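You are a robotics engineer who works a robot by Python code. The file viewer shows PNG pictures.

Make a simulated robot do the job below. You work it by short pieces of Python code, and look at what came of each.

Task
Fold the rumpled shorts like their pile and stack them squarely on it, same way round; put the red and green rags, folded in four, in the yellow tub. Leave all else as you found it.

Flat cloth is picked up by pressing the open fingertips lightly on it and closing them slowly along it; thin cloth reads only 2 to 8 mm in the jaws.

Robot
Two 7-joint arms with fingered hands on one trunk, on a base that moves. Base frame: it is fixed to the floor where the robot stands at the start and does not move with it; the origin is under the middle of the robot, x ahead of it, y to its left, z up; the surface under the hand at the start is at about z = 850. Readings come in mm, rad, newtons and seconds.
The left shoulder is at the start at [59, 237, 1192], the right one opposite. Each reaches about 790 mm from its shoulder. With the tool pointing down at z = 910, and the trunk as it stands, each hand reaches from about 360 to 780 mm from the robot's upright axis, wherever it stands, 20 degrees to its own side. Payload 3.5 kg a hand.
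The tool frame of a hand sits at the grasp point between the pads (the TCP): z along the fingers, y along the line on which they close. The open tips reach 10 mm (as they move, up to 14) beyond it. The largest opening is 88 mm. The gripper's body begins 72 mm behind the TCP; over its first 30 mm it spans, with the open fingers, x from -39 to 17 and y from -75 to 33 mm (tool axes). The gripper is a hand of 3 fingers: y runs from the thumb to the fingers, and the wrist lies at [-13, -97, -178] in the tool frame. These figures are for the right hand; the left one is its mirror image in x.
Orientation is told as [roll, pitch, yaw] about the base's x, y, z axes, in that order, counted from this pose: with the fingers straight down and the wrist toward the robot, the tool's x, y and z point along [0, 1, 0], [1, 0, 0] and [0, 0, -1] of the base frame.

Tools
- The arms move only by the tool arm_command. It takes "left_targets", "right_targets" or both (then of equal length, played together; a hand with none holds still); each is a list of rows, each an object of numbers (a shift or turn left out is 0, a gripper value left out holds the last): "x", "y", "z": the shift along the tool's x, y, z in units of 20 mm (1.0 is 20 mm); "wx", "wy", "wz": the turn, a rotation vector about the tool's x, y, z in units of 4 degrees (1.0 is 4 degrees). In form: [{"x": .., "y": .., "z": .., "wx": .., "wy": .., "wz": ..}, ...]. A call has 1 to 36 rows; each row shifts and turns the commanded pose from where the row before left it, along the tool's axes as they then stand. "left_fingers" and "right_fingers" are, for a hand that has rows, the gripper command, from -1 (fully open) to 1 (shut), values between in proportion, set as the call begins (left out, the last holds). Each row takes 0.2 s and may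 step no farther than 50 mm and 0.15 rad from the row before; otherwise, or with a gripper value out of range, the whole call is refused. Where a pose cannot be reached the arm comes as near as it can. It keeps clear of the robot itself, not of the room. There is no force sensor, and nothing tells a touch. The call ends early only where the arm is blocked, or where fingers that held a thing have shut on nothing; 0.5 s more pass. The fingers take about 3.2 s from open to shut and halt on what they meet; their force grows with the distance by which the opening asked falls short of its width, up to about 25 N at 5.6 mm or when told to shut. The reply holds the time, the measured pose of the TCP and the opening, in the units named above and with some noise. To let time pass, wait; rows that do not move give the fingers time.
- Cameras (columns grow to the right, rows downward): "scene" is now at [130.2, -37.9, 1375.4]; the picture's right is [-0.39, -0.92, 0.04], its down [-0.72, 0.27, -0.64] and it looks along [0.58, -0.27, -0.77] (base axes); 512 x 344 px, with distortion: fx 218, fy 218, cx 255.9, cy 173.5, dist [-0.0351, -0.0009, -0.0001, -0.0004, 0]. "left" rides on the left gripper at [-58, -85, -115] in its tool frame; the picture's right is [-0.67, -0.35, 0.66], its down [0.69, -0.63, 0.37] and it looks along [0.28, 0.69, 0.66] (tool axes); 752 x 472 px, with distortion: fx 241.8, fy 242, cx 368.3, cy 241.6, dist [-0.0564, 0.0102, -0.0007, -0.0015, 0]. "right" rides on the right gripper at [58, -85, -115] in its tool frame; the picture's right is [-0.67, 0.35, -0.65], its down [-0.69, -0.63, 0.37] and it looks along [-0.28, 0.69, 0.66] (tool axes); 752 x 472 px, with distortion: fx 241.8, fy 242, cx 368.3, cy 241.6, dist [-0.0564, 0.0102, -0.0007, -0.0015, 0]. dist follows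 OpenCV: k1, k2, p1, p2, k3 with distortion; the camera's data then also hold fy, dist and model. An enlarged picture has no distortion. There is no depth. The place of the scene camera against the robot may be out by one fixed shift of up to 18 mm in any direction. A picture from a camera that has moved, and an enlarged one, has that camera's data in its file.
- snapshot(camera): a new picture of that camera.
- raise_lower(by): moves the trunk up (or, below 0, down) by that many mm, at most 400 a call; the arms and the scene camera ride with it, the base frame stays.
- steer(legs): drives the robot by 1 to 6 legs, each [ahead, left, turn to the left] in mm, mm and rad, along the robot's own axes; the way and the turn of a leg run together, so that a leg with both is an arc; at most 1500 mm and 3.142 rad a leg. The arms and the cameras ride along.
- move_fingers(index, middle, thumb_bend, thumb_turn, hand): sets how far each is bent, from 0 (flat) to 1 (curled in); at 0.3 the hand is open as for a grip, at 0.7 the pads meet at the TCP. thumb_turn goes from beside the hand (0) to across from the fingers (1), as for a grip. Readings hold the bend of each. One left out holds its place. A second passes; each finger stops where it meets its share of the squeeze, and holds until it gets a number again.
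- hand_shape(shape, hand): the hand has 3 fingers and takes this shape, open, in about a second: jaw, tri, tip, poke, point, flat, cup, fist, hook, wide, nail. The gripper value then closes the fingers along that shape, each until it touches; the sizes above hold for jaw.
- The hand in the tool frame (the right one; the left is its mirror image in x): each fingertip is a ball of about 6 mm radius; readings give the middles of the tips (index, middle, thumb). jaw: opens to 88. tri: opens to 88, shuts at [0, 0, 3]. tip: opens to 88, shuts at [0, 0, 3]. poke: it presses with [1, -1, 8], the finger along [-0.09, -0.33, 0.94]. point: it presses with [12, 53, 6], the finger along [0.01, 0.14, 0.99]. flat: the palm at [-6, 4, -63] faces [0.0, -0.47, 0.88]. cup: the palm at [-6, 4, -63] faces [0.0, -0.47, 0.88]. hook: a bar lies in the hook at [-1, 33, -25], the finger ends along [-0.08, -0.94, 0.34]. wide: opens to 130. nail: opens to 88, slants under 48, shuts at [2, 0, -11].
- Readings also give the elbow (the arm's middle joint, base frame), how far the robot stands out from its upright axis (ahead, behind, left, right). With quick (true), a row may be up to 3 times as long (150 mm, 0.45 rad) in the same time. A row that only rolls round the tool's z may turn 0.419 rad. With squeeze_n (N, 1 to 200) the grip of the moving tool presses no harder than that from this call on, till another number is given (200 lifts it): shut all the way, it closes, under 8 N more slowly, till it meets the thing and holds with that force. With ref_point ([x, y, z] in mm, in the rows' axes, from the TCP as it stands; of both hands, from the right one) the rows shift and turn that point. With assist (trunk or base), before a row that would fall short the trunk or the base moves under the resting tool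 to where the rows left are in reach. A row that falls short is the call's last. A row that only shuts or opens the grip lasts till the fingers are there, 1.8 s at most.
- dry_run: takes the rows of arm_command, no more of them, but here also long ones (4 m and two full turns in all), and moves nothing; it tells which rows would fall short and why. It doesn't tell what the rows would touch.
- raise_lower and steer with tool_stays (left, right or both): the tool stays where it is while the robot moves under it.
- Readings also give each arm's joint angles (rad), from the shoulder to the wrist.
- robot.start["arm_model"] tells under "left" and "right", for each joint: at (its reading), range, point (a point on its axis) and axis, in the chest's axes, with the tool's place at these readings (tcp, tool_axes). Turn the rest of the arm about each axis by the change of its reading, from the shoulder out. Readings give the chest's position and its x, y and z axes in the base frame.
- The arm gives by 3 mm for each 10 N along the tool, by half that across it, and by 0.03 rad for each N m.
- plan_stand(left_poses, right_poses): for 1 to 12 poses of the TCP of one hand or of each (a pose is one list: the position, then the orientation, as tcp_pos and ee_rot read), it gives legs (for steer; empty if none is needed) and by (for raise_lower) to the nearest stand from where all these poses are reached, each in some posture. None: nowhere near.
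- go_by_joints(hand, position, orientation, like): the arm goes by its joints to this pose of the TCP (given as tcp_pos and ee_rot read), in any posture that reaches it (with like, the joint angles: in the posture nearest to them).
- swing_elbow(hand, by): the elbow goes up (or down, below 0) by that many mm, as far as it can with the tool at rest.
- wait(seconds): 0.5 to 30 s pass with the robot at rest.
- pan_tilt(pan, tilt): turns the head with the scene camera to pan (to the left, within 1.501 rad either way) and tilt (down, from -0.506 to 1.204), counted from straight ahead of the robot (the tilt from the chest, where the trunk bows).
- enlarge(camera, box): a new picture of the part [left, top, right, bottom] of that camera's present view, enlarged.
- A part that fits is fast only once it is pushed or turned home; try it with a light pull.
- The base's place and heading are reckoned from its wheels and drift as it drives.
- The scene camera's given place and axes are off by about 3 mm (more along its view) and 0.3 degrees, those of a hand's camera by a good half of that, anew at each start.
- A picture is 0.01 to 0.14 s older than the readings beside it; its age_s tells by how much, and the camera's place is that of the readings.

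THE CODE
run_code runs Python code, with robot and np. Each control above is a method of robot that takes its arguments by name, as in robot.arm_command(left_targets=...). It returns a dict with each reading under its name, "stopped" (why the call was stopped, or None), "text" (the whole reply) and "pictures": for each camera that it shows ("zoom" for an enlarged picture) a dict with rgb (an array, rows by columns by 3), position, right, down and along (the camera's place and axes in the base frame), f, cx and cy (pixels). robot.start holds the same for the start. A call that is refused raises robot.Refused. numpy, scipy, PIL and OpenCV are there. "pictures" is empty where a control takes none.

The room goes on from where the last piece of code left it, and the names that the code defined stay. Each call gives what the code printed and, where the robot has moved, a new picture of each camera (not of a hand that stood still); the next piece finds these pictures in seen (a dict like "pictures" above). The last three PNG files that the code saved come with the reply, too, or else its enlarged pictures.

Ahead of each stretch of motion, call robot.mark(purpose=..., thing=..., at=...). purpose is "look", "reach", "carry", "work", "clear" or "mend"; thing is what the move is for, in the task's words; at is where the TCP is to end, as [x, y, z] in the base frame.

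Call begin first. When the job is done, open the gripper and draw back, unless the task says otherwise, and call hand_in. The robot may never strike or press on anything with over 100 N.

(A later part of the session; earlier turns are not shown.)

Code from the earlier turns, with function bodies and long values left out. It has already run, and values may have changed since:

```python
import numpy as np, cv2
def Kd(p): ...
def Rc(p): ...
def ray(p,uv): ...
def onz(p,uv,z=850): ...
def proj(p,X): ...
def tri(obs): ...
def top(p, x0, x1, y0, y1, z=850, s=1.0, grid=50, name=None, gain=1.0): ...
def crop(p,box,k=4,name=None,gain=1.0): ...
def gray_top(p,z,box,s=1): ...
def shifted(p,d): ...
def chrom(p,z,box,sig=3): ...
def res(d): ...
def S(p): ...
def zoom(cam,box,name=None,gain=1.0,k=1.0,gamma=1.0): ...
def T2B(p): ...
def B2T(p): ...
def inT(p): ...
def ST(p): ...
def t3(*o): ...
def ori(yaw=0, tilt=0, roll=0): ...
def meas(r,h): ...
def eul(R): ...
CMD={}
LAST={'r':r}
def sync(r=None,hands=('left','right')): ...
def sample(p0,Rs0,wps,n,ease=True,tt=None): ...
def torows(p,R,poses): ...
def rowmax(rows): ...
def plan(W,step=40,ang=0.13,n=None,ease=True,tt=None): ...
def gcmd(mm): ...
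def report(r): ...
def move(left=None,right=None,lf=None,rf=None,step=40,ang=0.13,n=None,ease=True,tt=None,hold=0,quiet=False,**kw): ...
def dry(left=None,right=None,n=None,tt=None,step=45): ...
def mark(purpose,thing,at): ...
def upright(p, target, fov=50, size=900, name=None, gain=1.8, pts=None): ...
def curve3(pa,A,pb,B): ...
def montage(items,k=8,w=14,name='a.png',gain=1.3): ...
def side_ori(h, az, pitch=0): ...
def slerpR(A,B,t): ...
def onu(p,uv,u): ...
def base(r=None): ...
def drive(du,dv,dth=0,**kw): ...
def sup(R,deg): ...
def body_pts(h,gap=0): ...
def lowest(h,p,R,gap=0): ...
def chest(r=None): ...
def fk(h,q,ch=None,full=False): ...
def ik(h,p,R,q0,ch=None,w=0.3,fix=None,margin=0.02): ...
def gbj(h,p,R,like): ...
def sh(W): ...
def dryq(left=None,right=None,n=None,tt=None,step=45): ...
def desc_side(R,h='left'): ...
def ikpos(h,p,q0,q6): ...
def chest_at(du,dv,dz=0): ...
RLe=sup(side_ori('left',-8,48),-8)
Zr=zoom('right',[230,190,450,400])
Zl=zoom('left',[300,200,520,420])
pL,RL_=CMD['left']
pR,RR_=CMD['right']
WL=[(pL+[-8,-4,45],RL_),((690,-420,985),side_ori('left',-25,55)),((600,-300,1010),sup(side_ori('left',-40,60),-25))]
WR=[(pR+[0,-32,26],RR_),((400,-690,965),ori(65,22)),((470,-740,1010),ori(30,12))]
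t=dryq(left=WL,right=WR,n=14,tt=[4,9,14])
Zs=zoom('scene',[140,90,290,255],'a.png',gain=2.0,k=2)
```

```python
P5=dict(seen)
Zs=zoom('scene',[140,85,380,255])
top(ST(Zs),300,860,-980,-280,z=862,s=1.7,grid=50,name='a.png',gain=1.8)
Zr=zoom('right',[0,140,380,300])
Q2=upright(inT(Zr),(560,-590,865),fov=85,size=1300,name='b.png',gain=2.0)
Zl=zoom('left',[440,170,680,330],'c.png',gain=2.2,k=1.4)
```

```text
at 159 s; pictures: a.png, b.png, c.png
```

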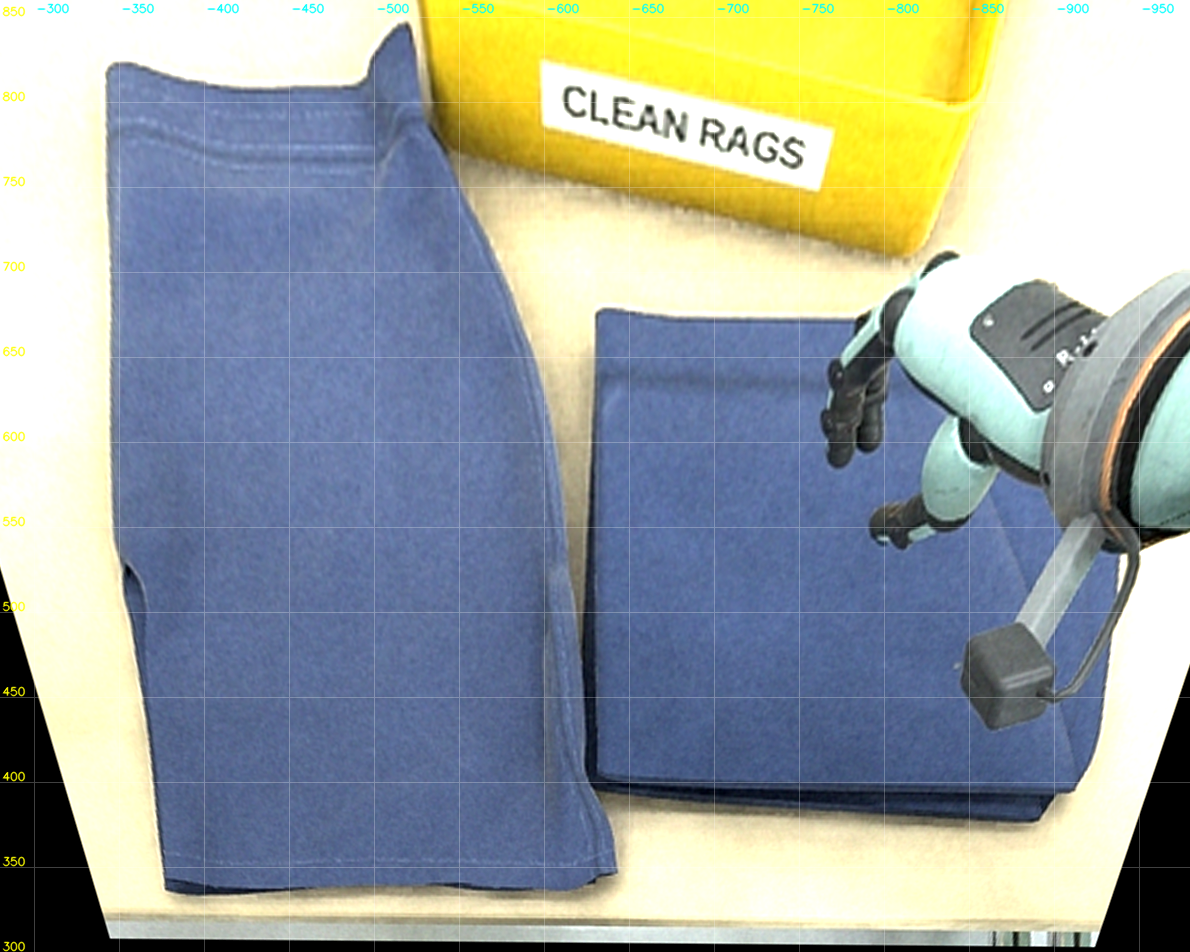

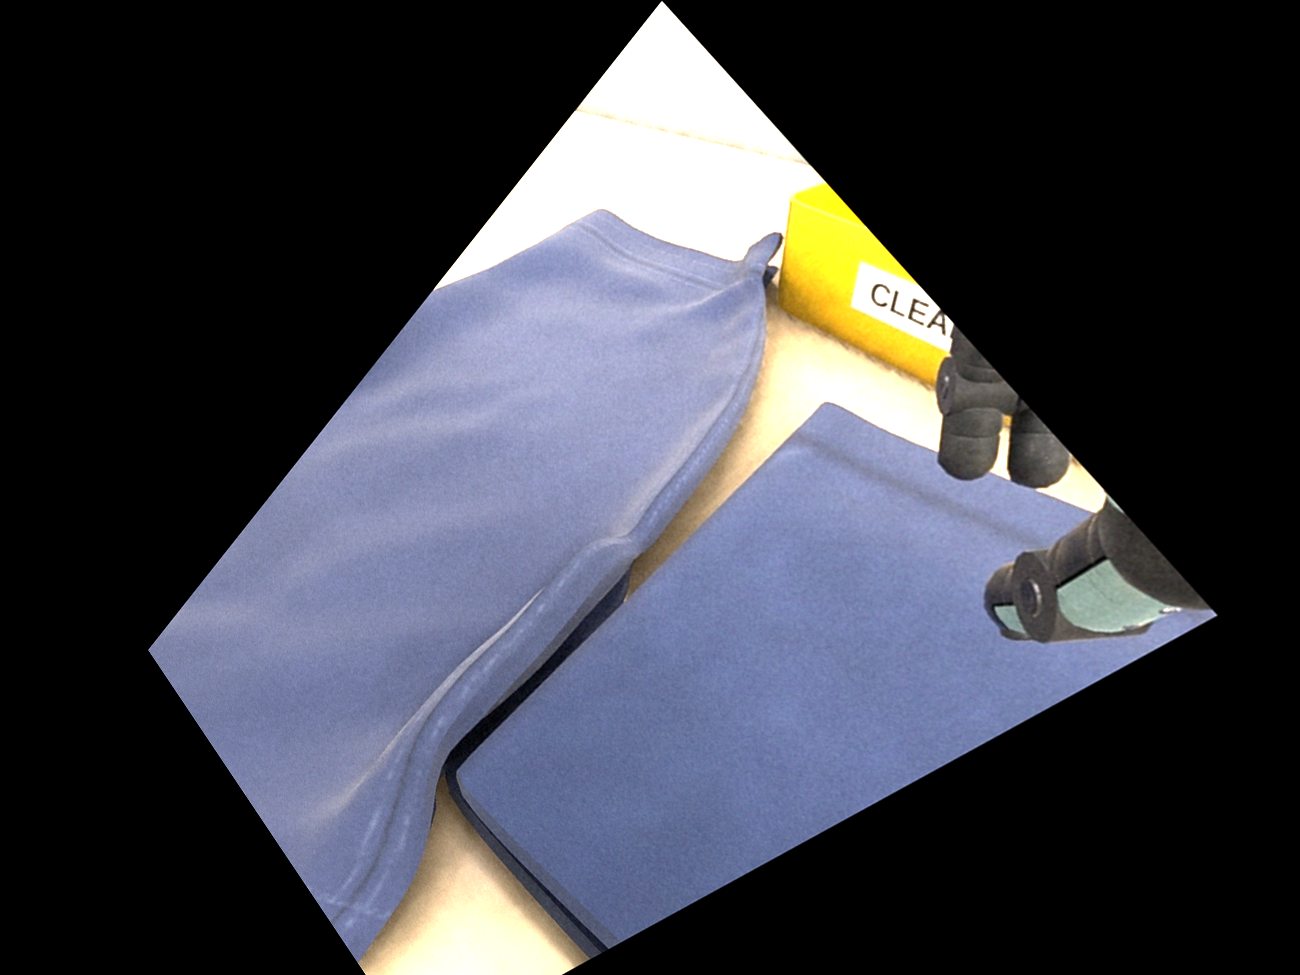

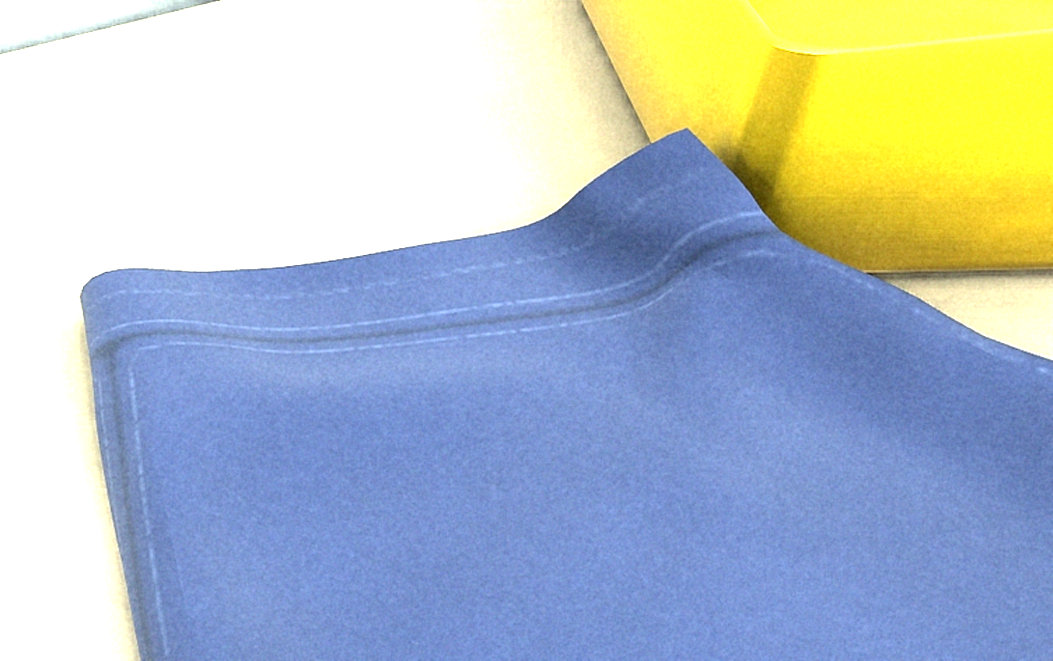

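```python
gL=np.array([536,-385,867.]);gR=np.array([536,-575,867.])
mark('reach','shorts',gR)
r=drive(-100,0)
WL=[((530,-370,950),ori(-10,3)),(gL+[0,0,22],ori(0))]
WR=[((500,-610,960),ori(8,3)),(gR+[0,0,22],ori(0))]
t=dryq(left=WL,right=WR,n=13,tt=[9,13]);print(t)
assert 'every row' in t
r=move(left=WL,right=WR,n=13,tt=[9,13],lf=80,rf=80)
top(ST(robot.snapshot(camera='scene')['pictures']['scene']),300,860,-980,-280,z=862,s=1.5,grid=50,name='a.png',gain=1.8)
print(onz(inT(r['pictures']['right']),[(368,241)],861))
```

```text
base [-3.02390e+01 -6.20086e+02 -5.00000e-03] stands out [560.0, 260.0, 580.0, 400.0]
t=160.4 stopped=None
 left: [ 502.2 -299.  1009.9] err=[0. 0. 0.] rot_err=0.0 gap=23.3 elbow=[ 115. -123. 1061.] q=[ 0.39  1.12 -0.17  2.09  0.99 -1.35  1.72]
 right: [ 371.9 -741.2 1009.1] err=[0. 0. 0.] rot_err=0.0 gap=20.9 elbow=[ 162. -961.  936.] q=[ 0.5   0.4  -0.22  2.46  1.32 -2.2   1.09]
every row is in reach
t=163.6 stopped=None
 left: [ 536.  -384.9  889.2] err=[-0.   0.1  0.2] rot_err=0.2 gap=80.3 elbow=[ 213. -195. 1041.] q=[ 0.76  0.86 -0.65  1.72  1.05 -1.48  1.23]
 right: [ 535.8 -574.8  889.3] err=[-0.2  0.2  0.3] rot_err=0.3 gap=80.1 elbow=[ 285. -830. 1034.] q=[ 1.11  0.14 -0.86  1.28  0.84 -1.74  1.6 ]
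Traceback (most recent call last):
  File "code77", line 11, in <module>
    print(onz(inT(r['pictures']['right']),[(368,241)],861))
                  ~~~~~~~~~~~~~^^^^^^^^^
KeyError: 'right'
at 164 s; pictures: scene, right, left, a.png
```

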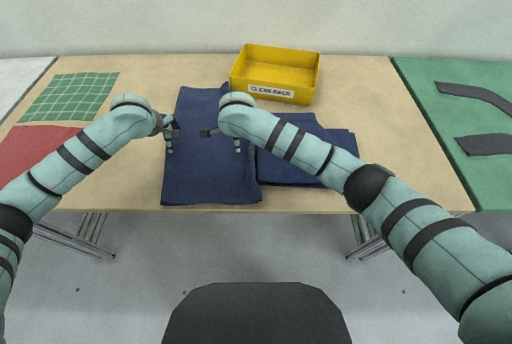

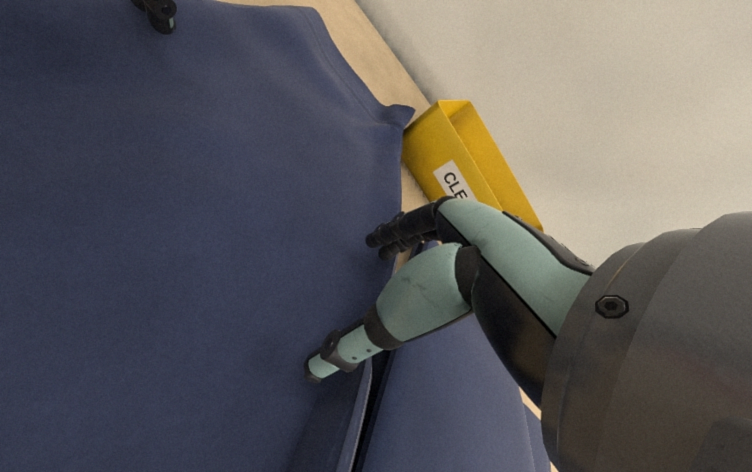

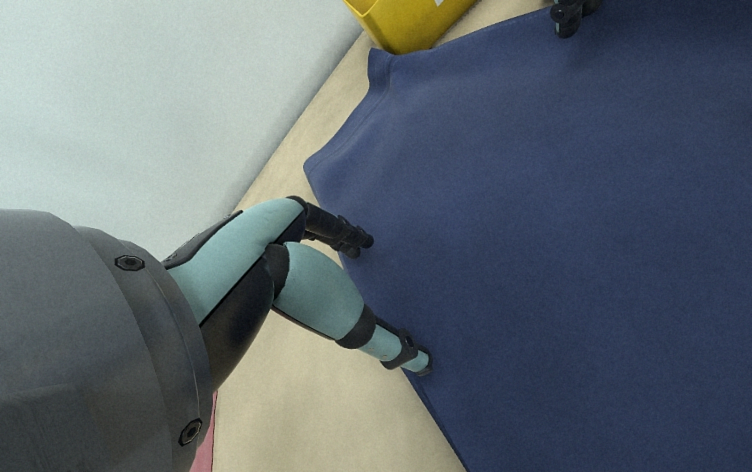

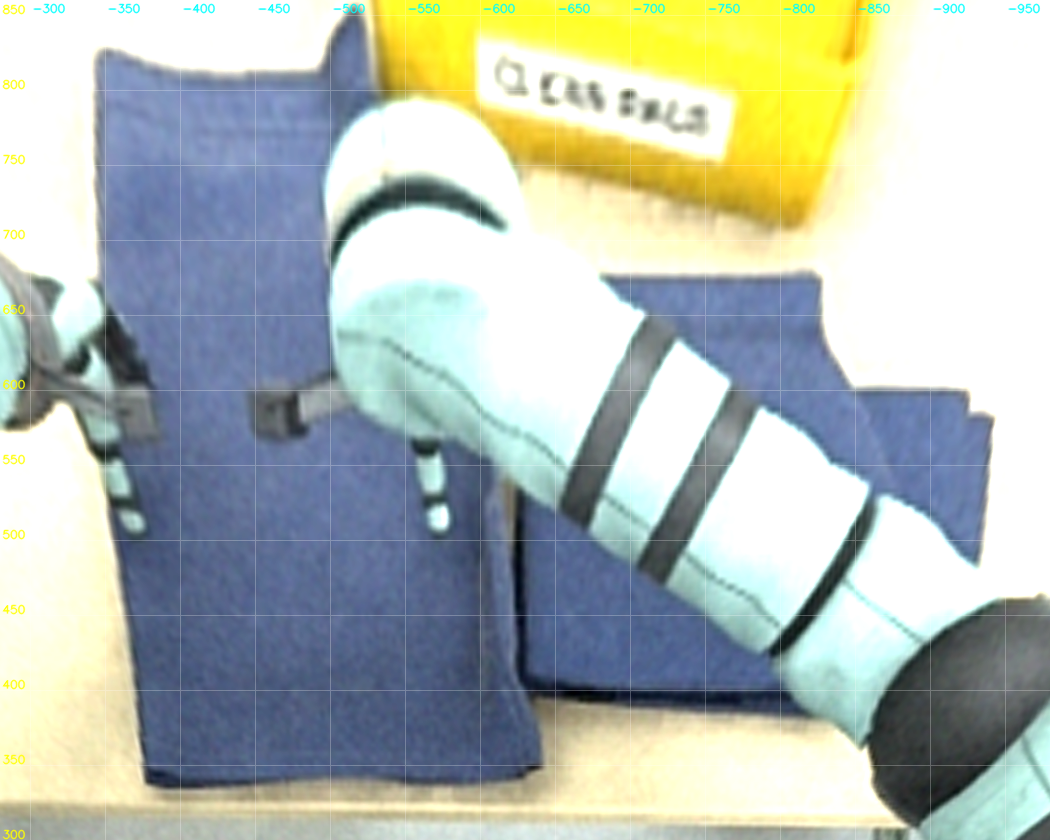

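```python
gL=np.array([538,-386,864.]);gR=np.array([538,-574,864.])
mark('reach','shorts',gR)
r=move(left=[(gL,ori(0))],right=[(gR,ori(0))],n=4,hold=1)
print(r['left_fingertips'],r['right_fingertips'])
```

```text
t=164.9 stopped=None
 left: [ 538.2 -385.7  864.9] err=[0.2 0.3 0.9] rot_err=0.2 gap=80.3 elbow=[ 209. -200. 1031.] q=[ 0.74  0.83 -0.66  1.68  0.99 -1.42  1.2 ]
 right: [ 537.8 -573.7  864.4] err=[-0.2  0.3  0.4] rot_err=0.3 gap=80.3 elbow=[ 280. -826. 1028.] q=[ 1.09  0.13 -0.9   1.22  0.78 -1.65  1.58]
[[-4.2, 44.4, 4.3], [9.1, 45.8, 2.9], [-0.2, -46.7, 1.7]] [[4.6, 45.0, 2.4], [-9.5, 45.9, 2.6], [0.9, -47.1, 2.2]]
at 165 s; pictures: scene, right, left
```

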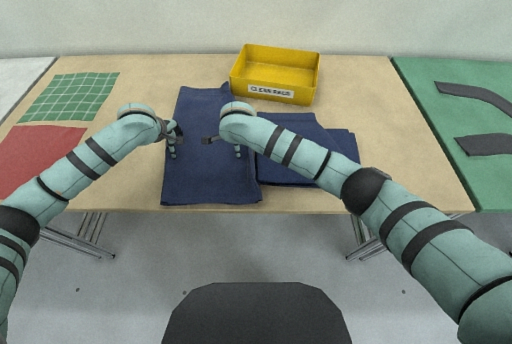

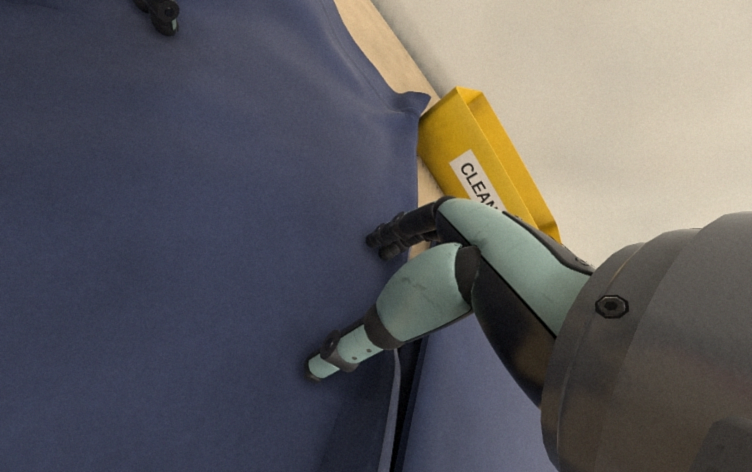

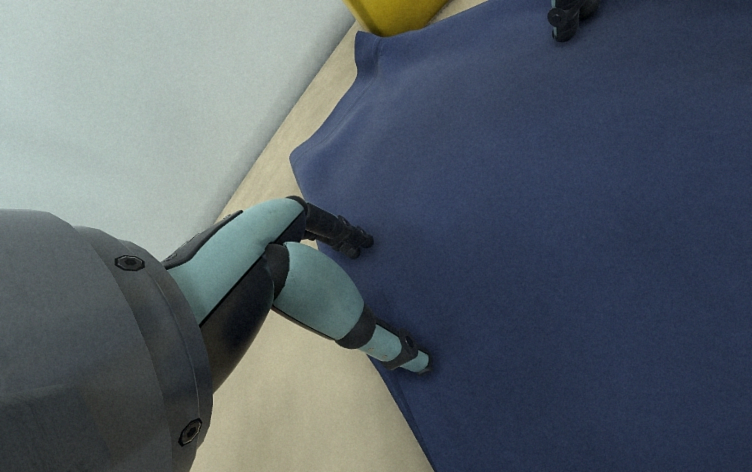

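```python
gL[2]=861.8;gR[2]=861.5
r=move(left=[(gL,None)],right=[(gR,None)],n=1,hold=1)
mark('work','shorts',gR)
r=move(left=[(gL,None)],right=[(gR,None)],n=1,hold=12,lf=0,rf=0)
print(r['left_fingertips'],r['right_fingertips'])
Zr=zoom('right',[250,190,470,400])
Q2=upright(inT(Zr),CMD['right'][0],fov=50,size=1000,name='a.png',gain=2.2)
Zl=zoom('left',[280,190,500,400])
Q1=upright(inT(Zl),CMD['left'][0],fov=50,size=1000,name='b.png',gain=2.4)
Zs=zoom('scene',[150,75,300,215],'c.png',gain=2.0,k=2)
```

```text
t=165.8 stopped=None
 left: [ 537.9 -386.1  864. ] err=[-0.1 -0.1  2.2] rot_err=0.3 gap=78.3 elbow=[ 210. -201. 1030.] q=[ 0.74  0.83 -0.66  1.67  0.98 -1.41  1.2 ]
 right: [ 537.5 -573.9  863.5] err=[-0.5  0.1  2. ] rot_err=0.2 gap=80.3 elbow=[ 280. -826. 1028.] q=[ 1.09  0.13 -0.9   1.21  0.78 -1.64  1.58]
t=172.6 stopped=None
 left: [ 537.8 -386.3  865.9] err=[-0.2 -0.3  4.1] rot_err=0.2 gap=0.0 elbow=[ 210. -201. 1031.] q=[ 0.74  0.83 -0.66  1.67  0.99 -1.42  1.2 ]
 right: [ 538.1 -574.   865. ] err=[ 0.1 -0.   3.5] rot_err=0.2 gap=0.0 elbow=[ 281. -826. 1029.] q=[ 1.1   0.13 -0.9   1.21  0.78 -1.64  1.57]
[[-4.7, -2.7, 1.2], [9.7, 1.3, 3.2], [0.9, -17.9, 2.2]] [[5.3, 1.9, 3.1], [-9.8, 1.0, 4.6], [1.0, -14.5, 3.1]]
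at 173 s; pictures: scene, right, left, a.png, b.png, c.png
```

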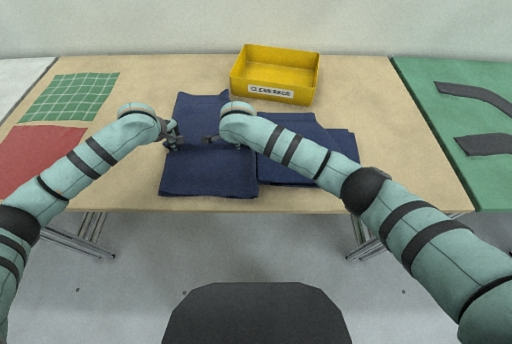

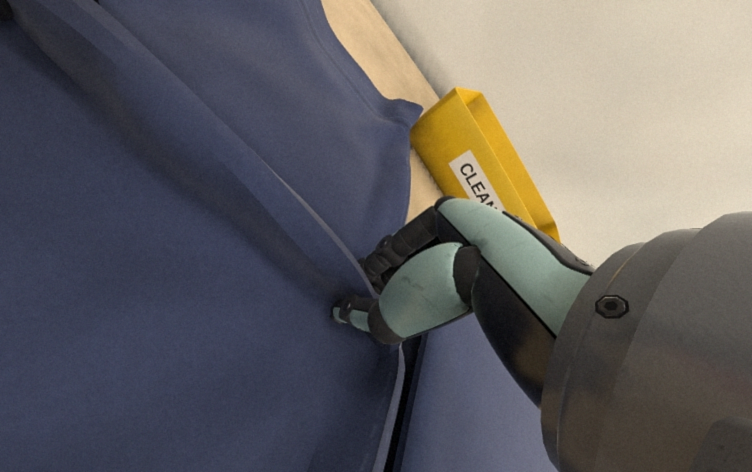

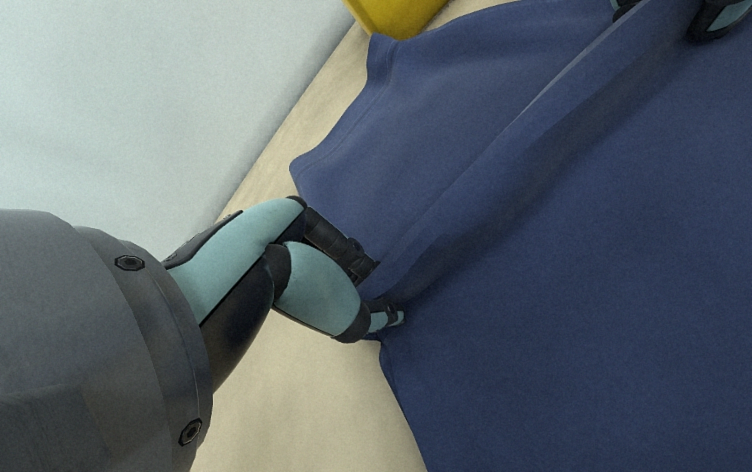

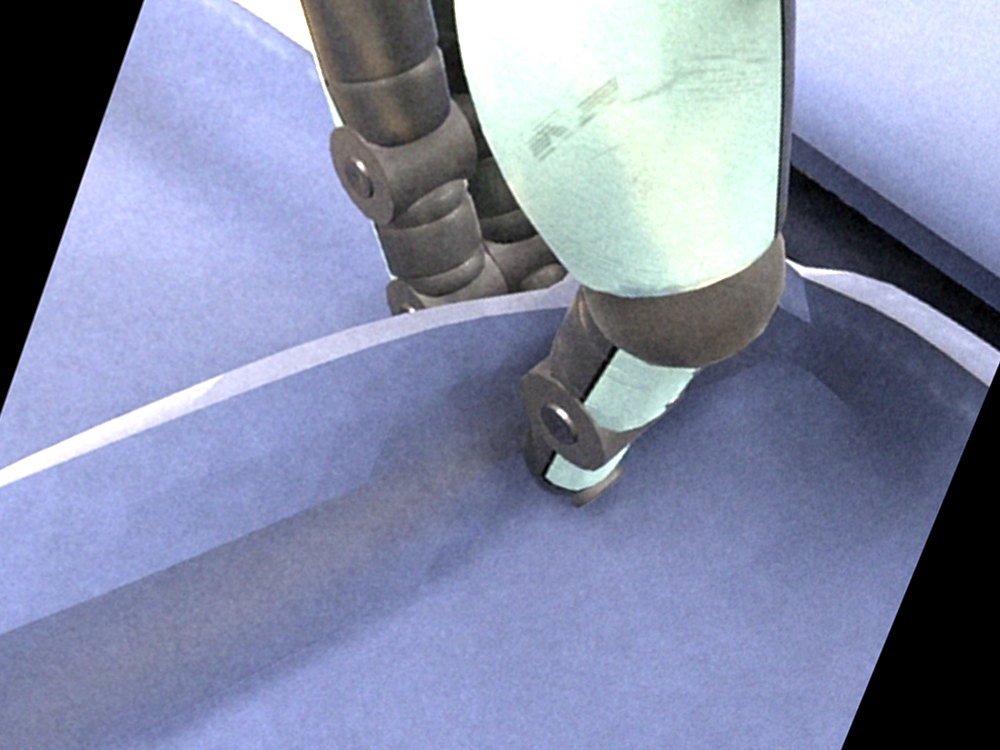

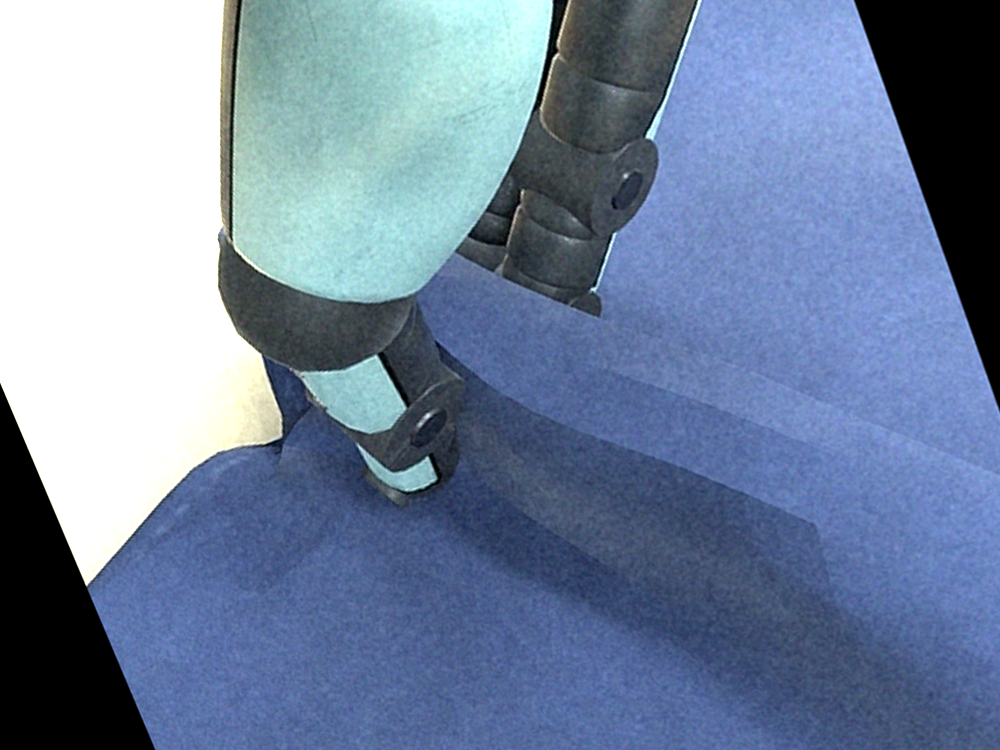

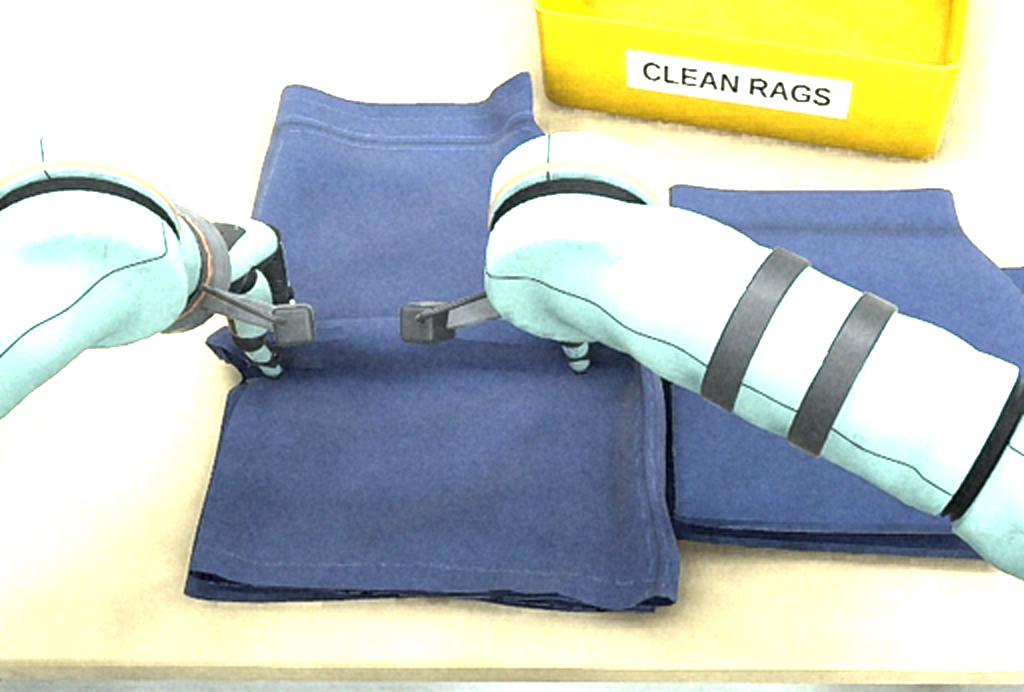

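```python
mark('work','shorts',gR+[0,0,100])
r=move(left=[(gL+[0,0,100],None)],right=[(gR+[0,0,100],None)],n=8)
print(r['left_fingertips'],r['right_fingertips'])
Zs=zoom('scene',[140,70,300,215],'c.png',gain=2.0,k=2)
```

```text
t=174.7 stopped=None
 left: [ 538.6 -385.8  962. ] err=[0.6 0.2 0.2] rot_err=0.2 gap=0.0 elbow=[ 229. -188. 1075.] q=[ 0.87  0.92 -0.6   1.79  1.25 -1.66  1.3 ]
 right: [ 538.5 -573.4  961.7] err=[0.5 0.6 0.2] rot_err=0.3 gap=0.0 elbow=[ 297. -823. 1059.] q=[ 1.19  0.14 -0.75  1.35  0.97 -1.96  1.64]
[[-5.3, -1.1, 2.0], [9.7, 1.3, 3.2], [0.8, -16.5, 2.9]] [[5.3, 1.9, 3.1], [-9.8, 1.0, 4.6], [1.0, -14.5, 3.1]]
at 175 s; pictures: scene, right, left, c.png
```

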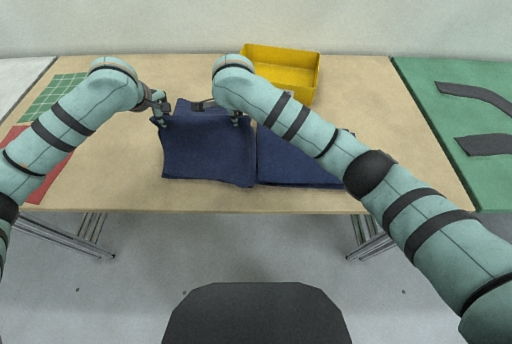

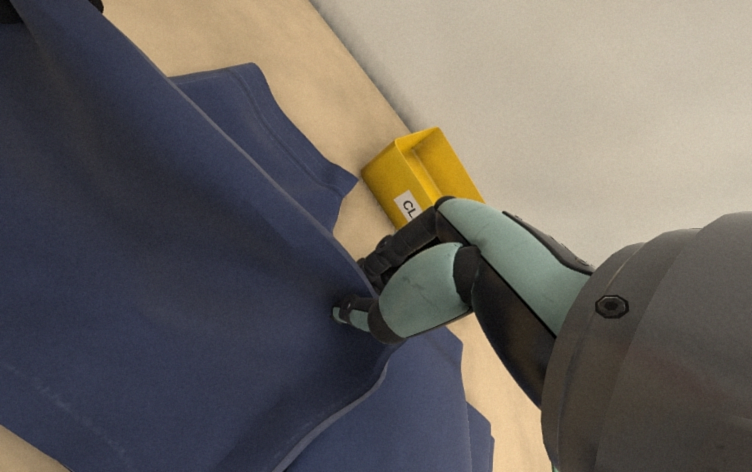

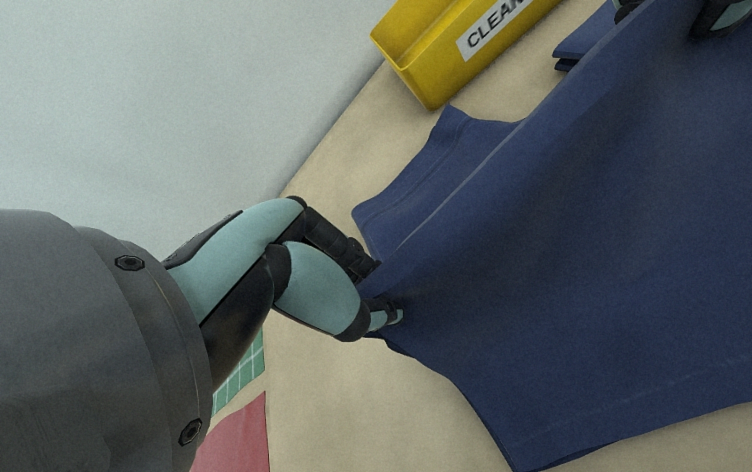

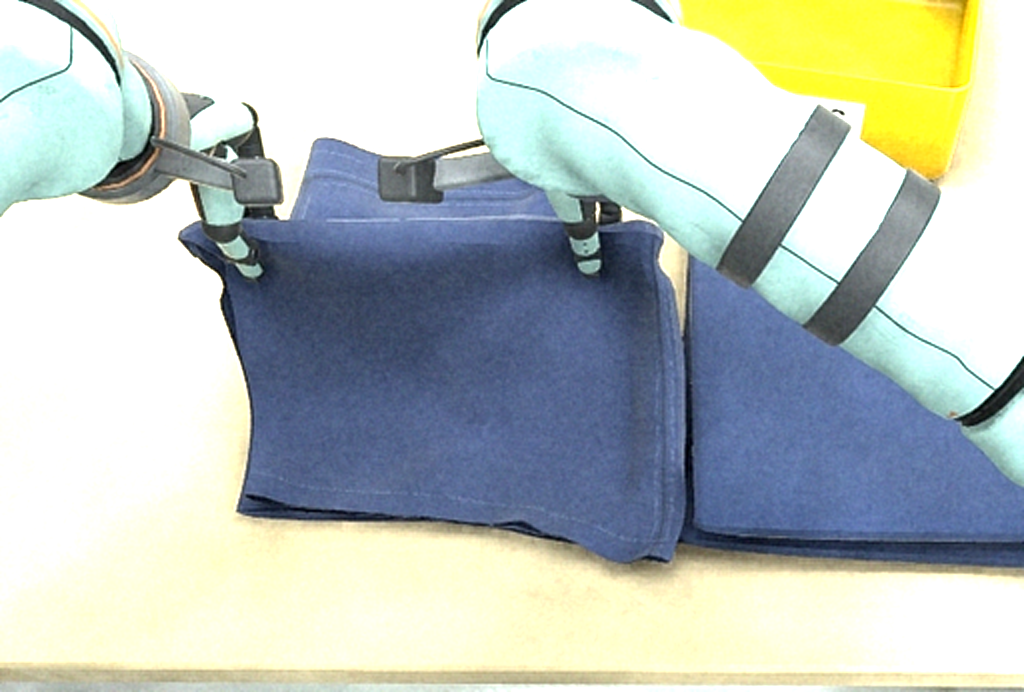

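```python
vL,vR=-386-285,-574-285
WL=[((545,-400,1090),ori(0,15)),((570,-500,1150),ori(0,28)),((615,vL,1150),ori(0,35))]
WR=[((545,-588,1090),ori(0,15)),((570,-688,1150),ori(0,28)),((615,vR,1150),ori(0,35))]
t=dryq(left=WL,right=WR,n=24,tt=[8,14,24]);print(t)
W2L=WL+[((590,vL,1040),ori(0,38)),((433,vL,897),ori(0,40))];W2R=WR+[((590,vR,1040),ori(0,38)),((433,vR,897),ori(0,40))]
print(dryq(left=W2L,right=W2R))
assert 'every row' in t
mark('carry','shorts',WR[-1][0])
r=move(left=WL,right=WR,n=24,tt=[8,14,24],hold=2)
Zs=zoom('scene',[200,40,400,215],'c.png',gain=2.0,k=2)
```

```text
every row is in reach
every row is in reach
t=181.0 stopped=None
 left: [ 614.8 -671.4 1150.4] err=[-0.2 -0.4  0.4] rot_err=0.1 gap=0.0 elbow=[ 331. -405. 1148.] q=[ 1.47  0.31 -0.86  1.43  0.65 -1.74  1.67]
 right: [ 615.2 -860.5 1149.4] err=[ 0.2 -1.5 -0.6] rot_err=0.2 gap=0.0 elbow=[  246. -1057.  1122.] q=[ 1.06  0.96 -0.52  1.82  0.83 -1.38  1.27]
at 181 s; pictures: scene, right, left, c.png
```

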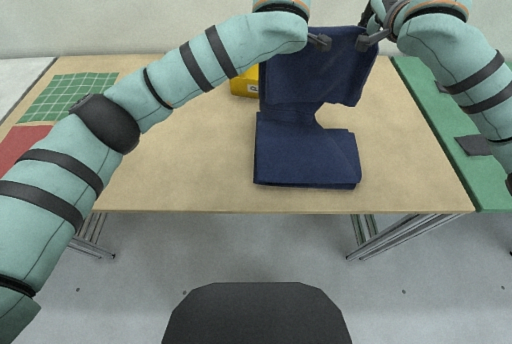

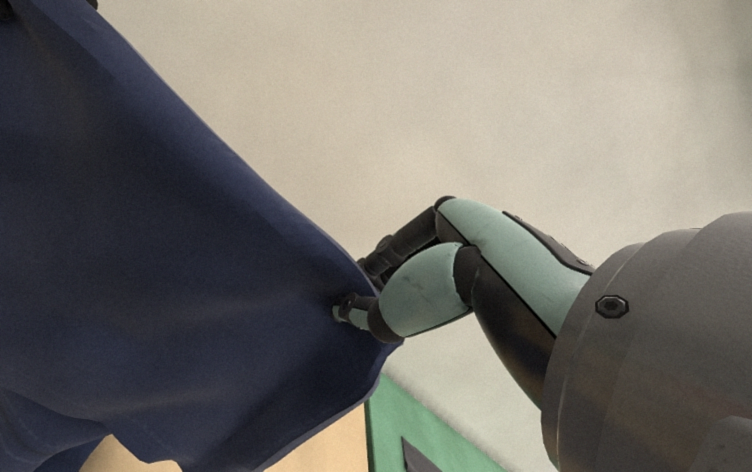

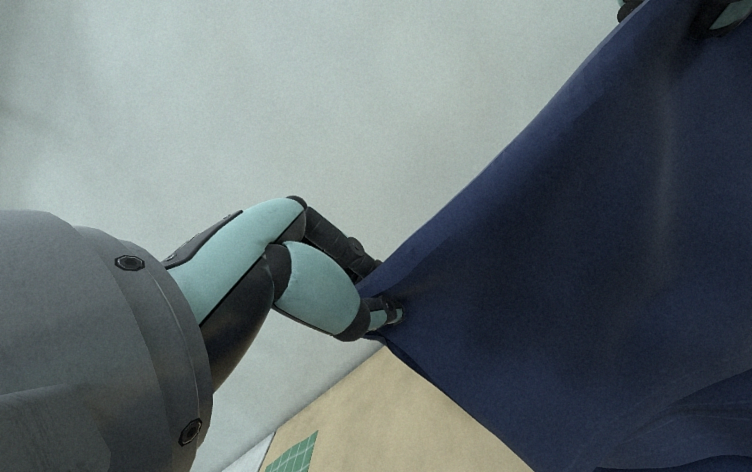

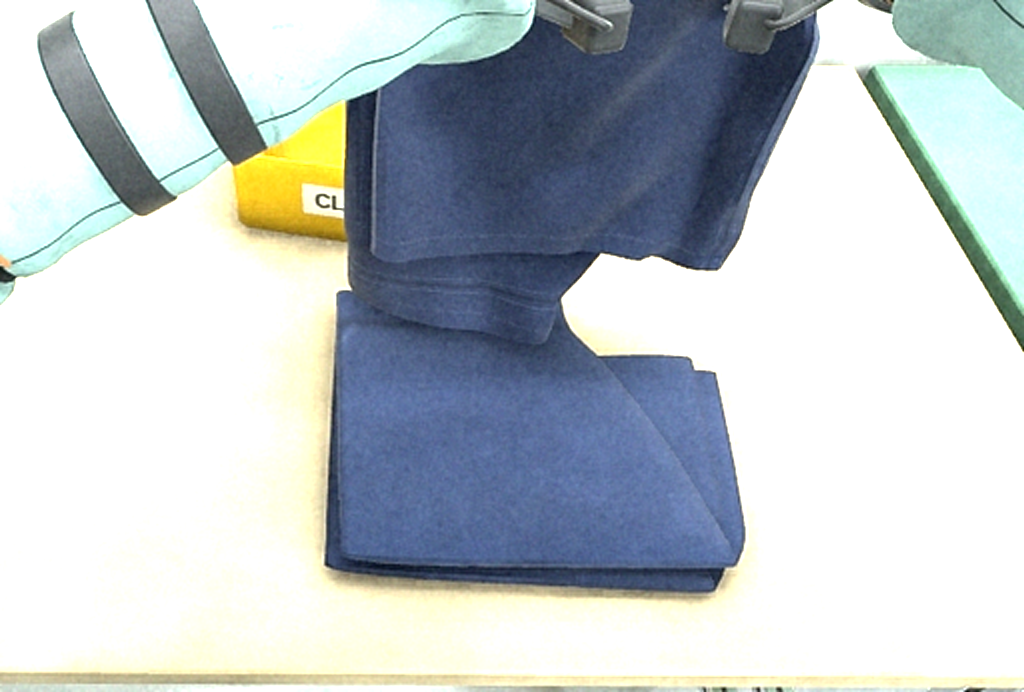

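```python
r=robot.wait(seconds=1.5);LAST['r']=r
Zs=zoom('scene',[240,50,380,200],'c.png',gain=2.4,k=2.2)
Zr=zoom('right',[0,330,300,472],'a.png',gain=2.4,k=1.4)
Zl=zoom('left',[520,320,752,472],'b.png',gain=2.8,k=1.4)
s1=ST(Zs);print(Zs['rgb'].shape)
```

```text
(346, 512, 3)
at 183 s; pictures: scene, c.png, a.png, b.png
```

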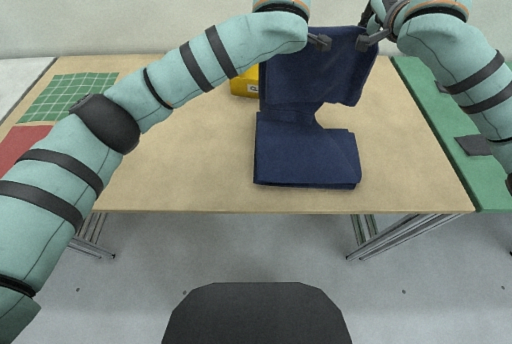

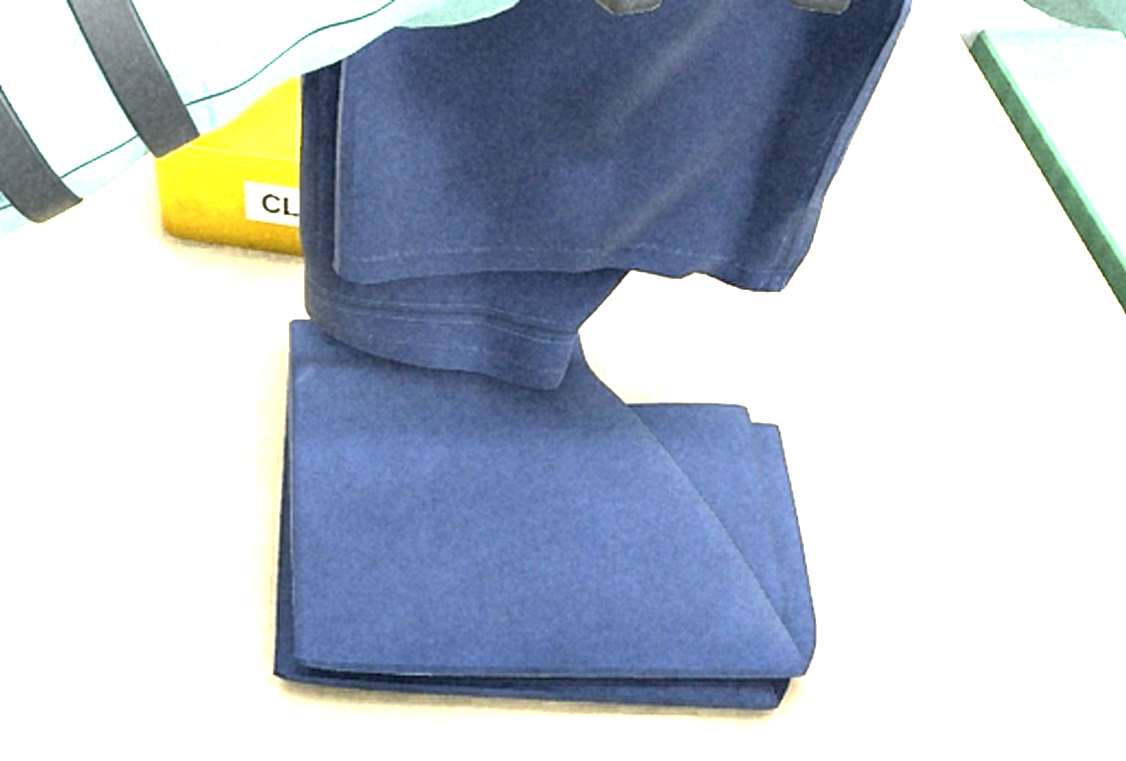

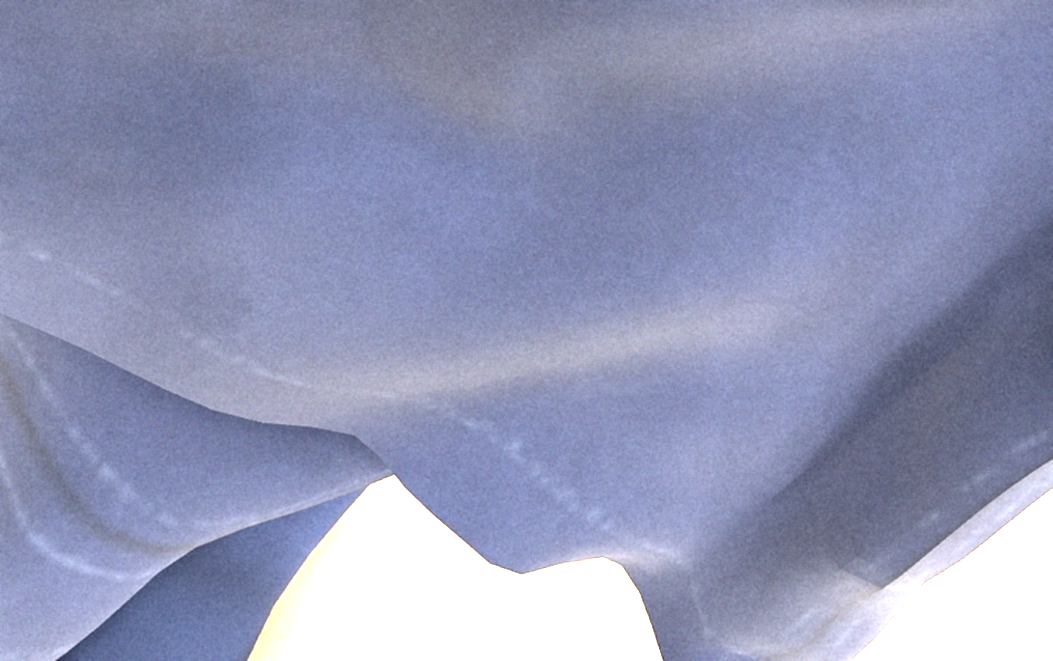

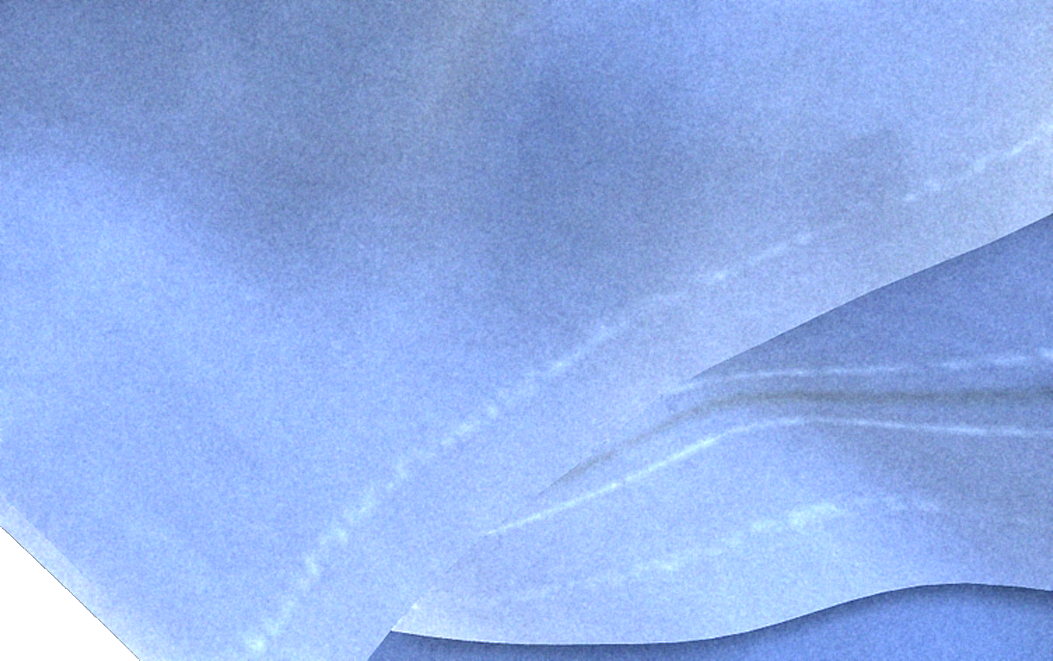

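```python
k=2.2
for nm,px,zs in [('waist L',(308,312),(910,920)),('waist mid',(420,365),(910,920)),('waist R',(550,388),(910,920)),('hem L',(338,275),(985,995)),('hem mid',(560,268),(985,995)),('hem R',(782,291),(985,995)),
   ('pile FL',(291,321),(875,)),('pile NL',(297,662),(875,)),('pile NR',(806,674),(875,)),('pile leg FR',(747,406),(872,))]:
    print(nm,[onz(s1,[np.array(px)/k],z)[0].round() for z in zs])
print('hem notch',t3((s1,np.array((695,272))/k),(inT(Zr),np.array((610,557))/1.4)))
print('seam end',t3((s1,np.array((578,333))/k),(inT(Zr),np.array((185,552))/1.4)))
```

```text
waist L [array([ 634., -643.,  910.]), array([ 623., -643.,  920.])]
waist mid [array([ 587., -710.,  910.]), array([ 577., -708.,  920.])]
waist R [array([ 567., -786.,  910.]), array([ 557., -782.,  920.])]
hem L [array([ 578., -657.,  985.]), array([ 566., -656.,  995.])]
hem mid [array([ 583., -778.,  985.]), array([ 570., -774.,  995.])]
hem R [array([ 563., -894.,  985.]), array([ 551., -887.,  995.])]
pile FL [array([ 665., -633.,  875.])]
pile NL [array([ 400., -633.,  875.])]
pile NR [array([ 390., -906.,  875.])]
pile leg FR [array([ 588., -922.,  872.])]
hem notch (array([ 599., -862.,  967.]), array([1.1, 1.1]))
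seam end (array([ 597., -803.,  925.]), array([0.5, 0.5]))
at 183 s; pictures: none, as the robot has not moved
```

```python
path=[(688,1156,35),(680,1122,35),(642,1067,36),(590,1030,38),(520,978,40),(465,935,40),(432,908,40)]
WL=[((u+3,vL,z),ori(0,t)) for u,z,t in path];WR=[((u-2,vR,z),ori(0,t)) for u,z,t in path]
tt=[6,9,13.5,18,23.5,28,32]
t=dryq(left=WL,right=WR,n=32,tt=tt);print(t)
assert 'every row' in t
mark('carry','shorts',WR[-1][0])
r=move(left=WL,right=WR,n=32,tt=tt)
Zs=zoom('scene',[230,85,390,205],'c.png',gain=2.2,k=2.2)
top(ST(Zs),340,760,-980,-580,z=885,s=2,grid=50,name='a.png',gain=2)
```

```text
every row is in reach
t=190.8 stopped=None
 left: [ 434.6 -671.1  909. ] err=[-0.4 -0.1  1. ] rot_err=0.3 gap=0.0 elbow=[ 231. -371.  964.] q=[ 0.83  0.24 -1.26  1.84  0.06 -1.99  2.08]
 right: [ 430.5 -859.3  908. ] err=[ 0.5 -0.3 -0. ] rot_err=0.4 gap=0.0 elbow=[   48. -1084.   978.] q=[ 0.14  0.88 -0.59  2.26 -0.19 -1.13  1.58]
at 191 s; pictures: scene, right, left, c.png, a.png
```

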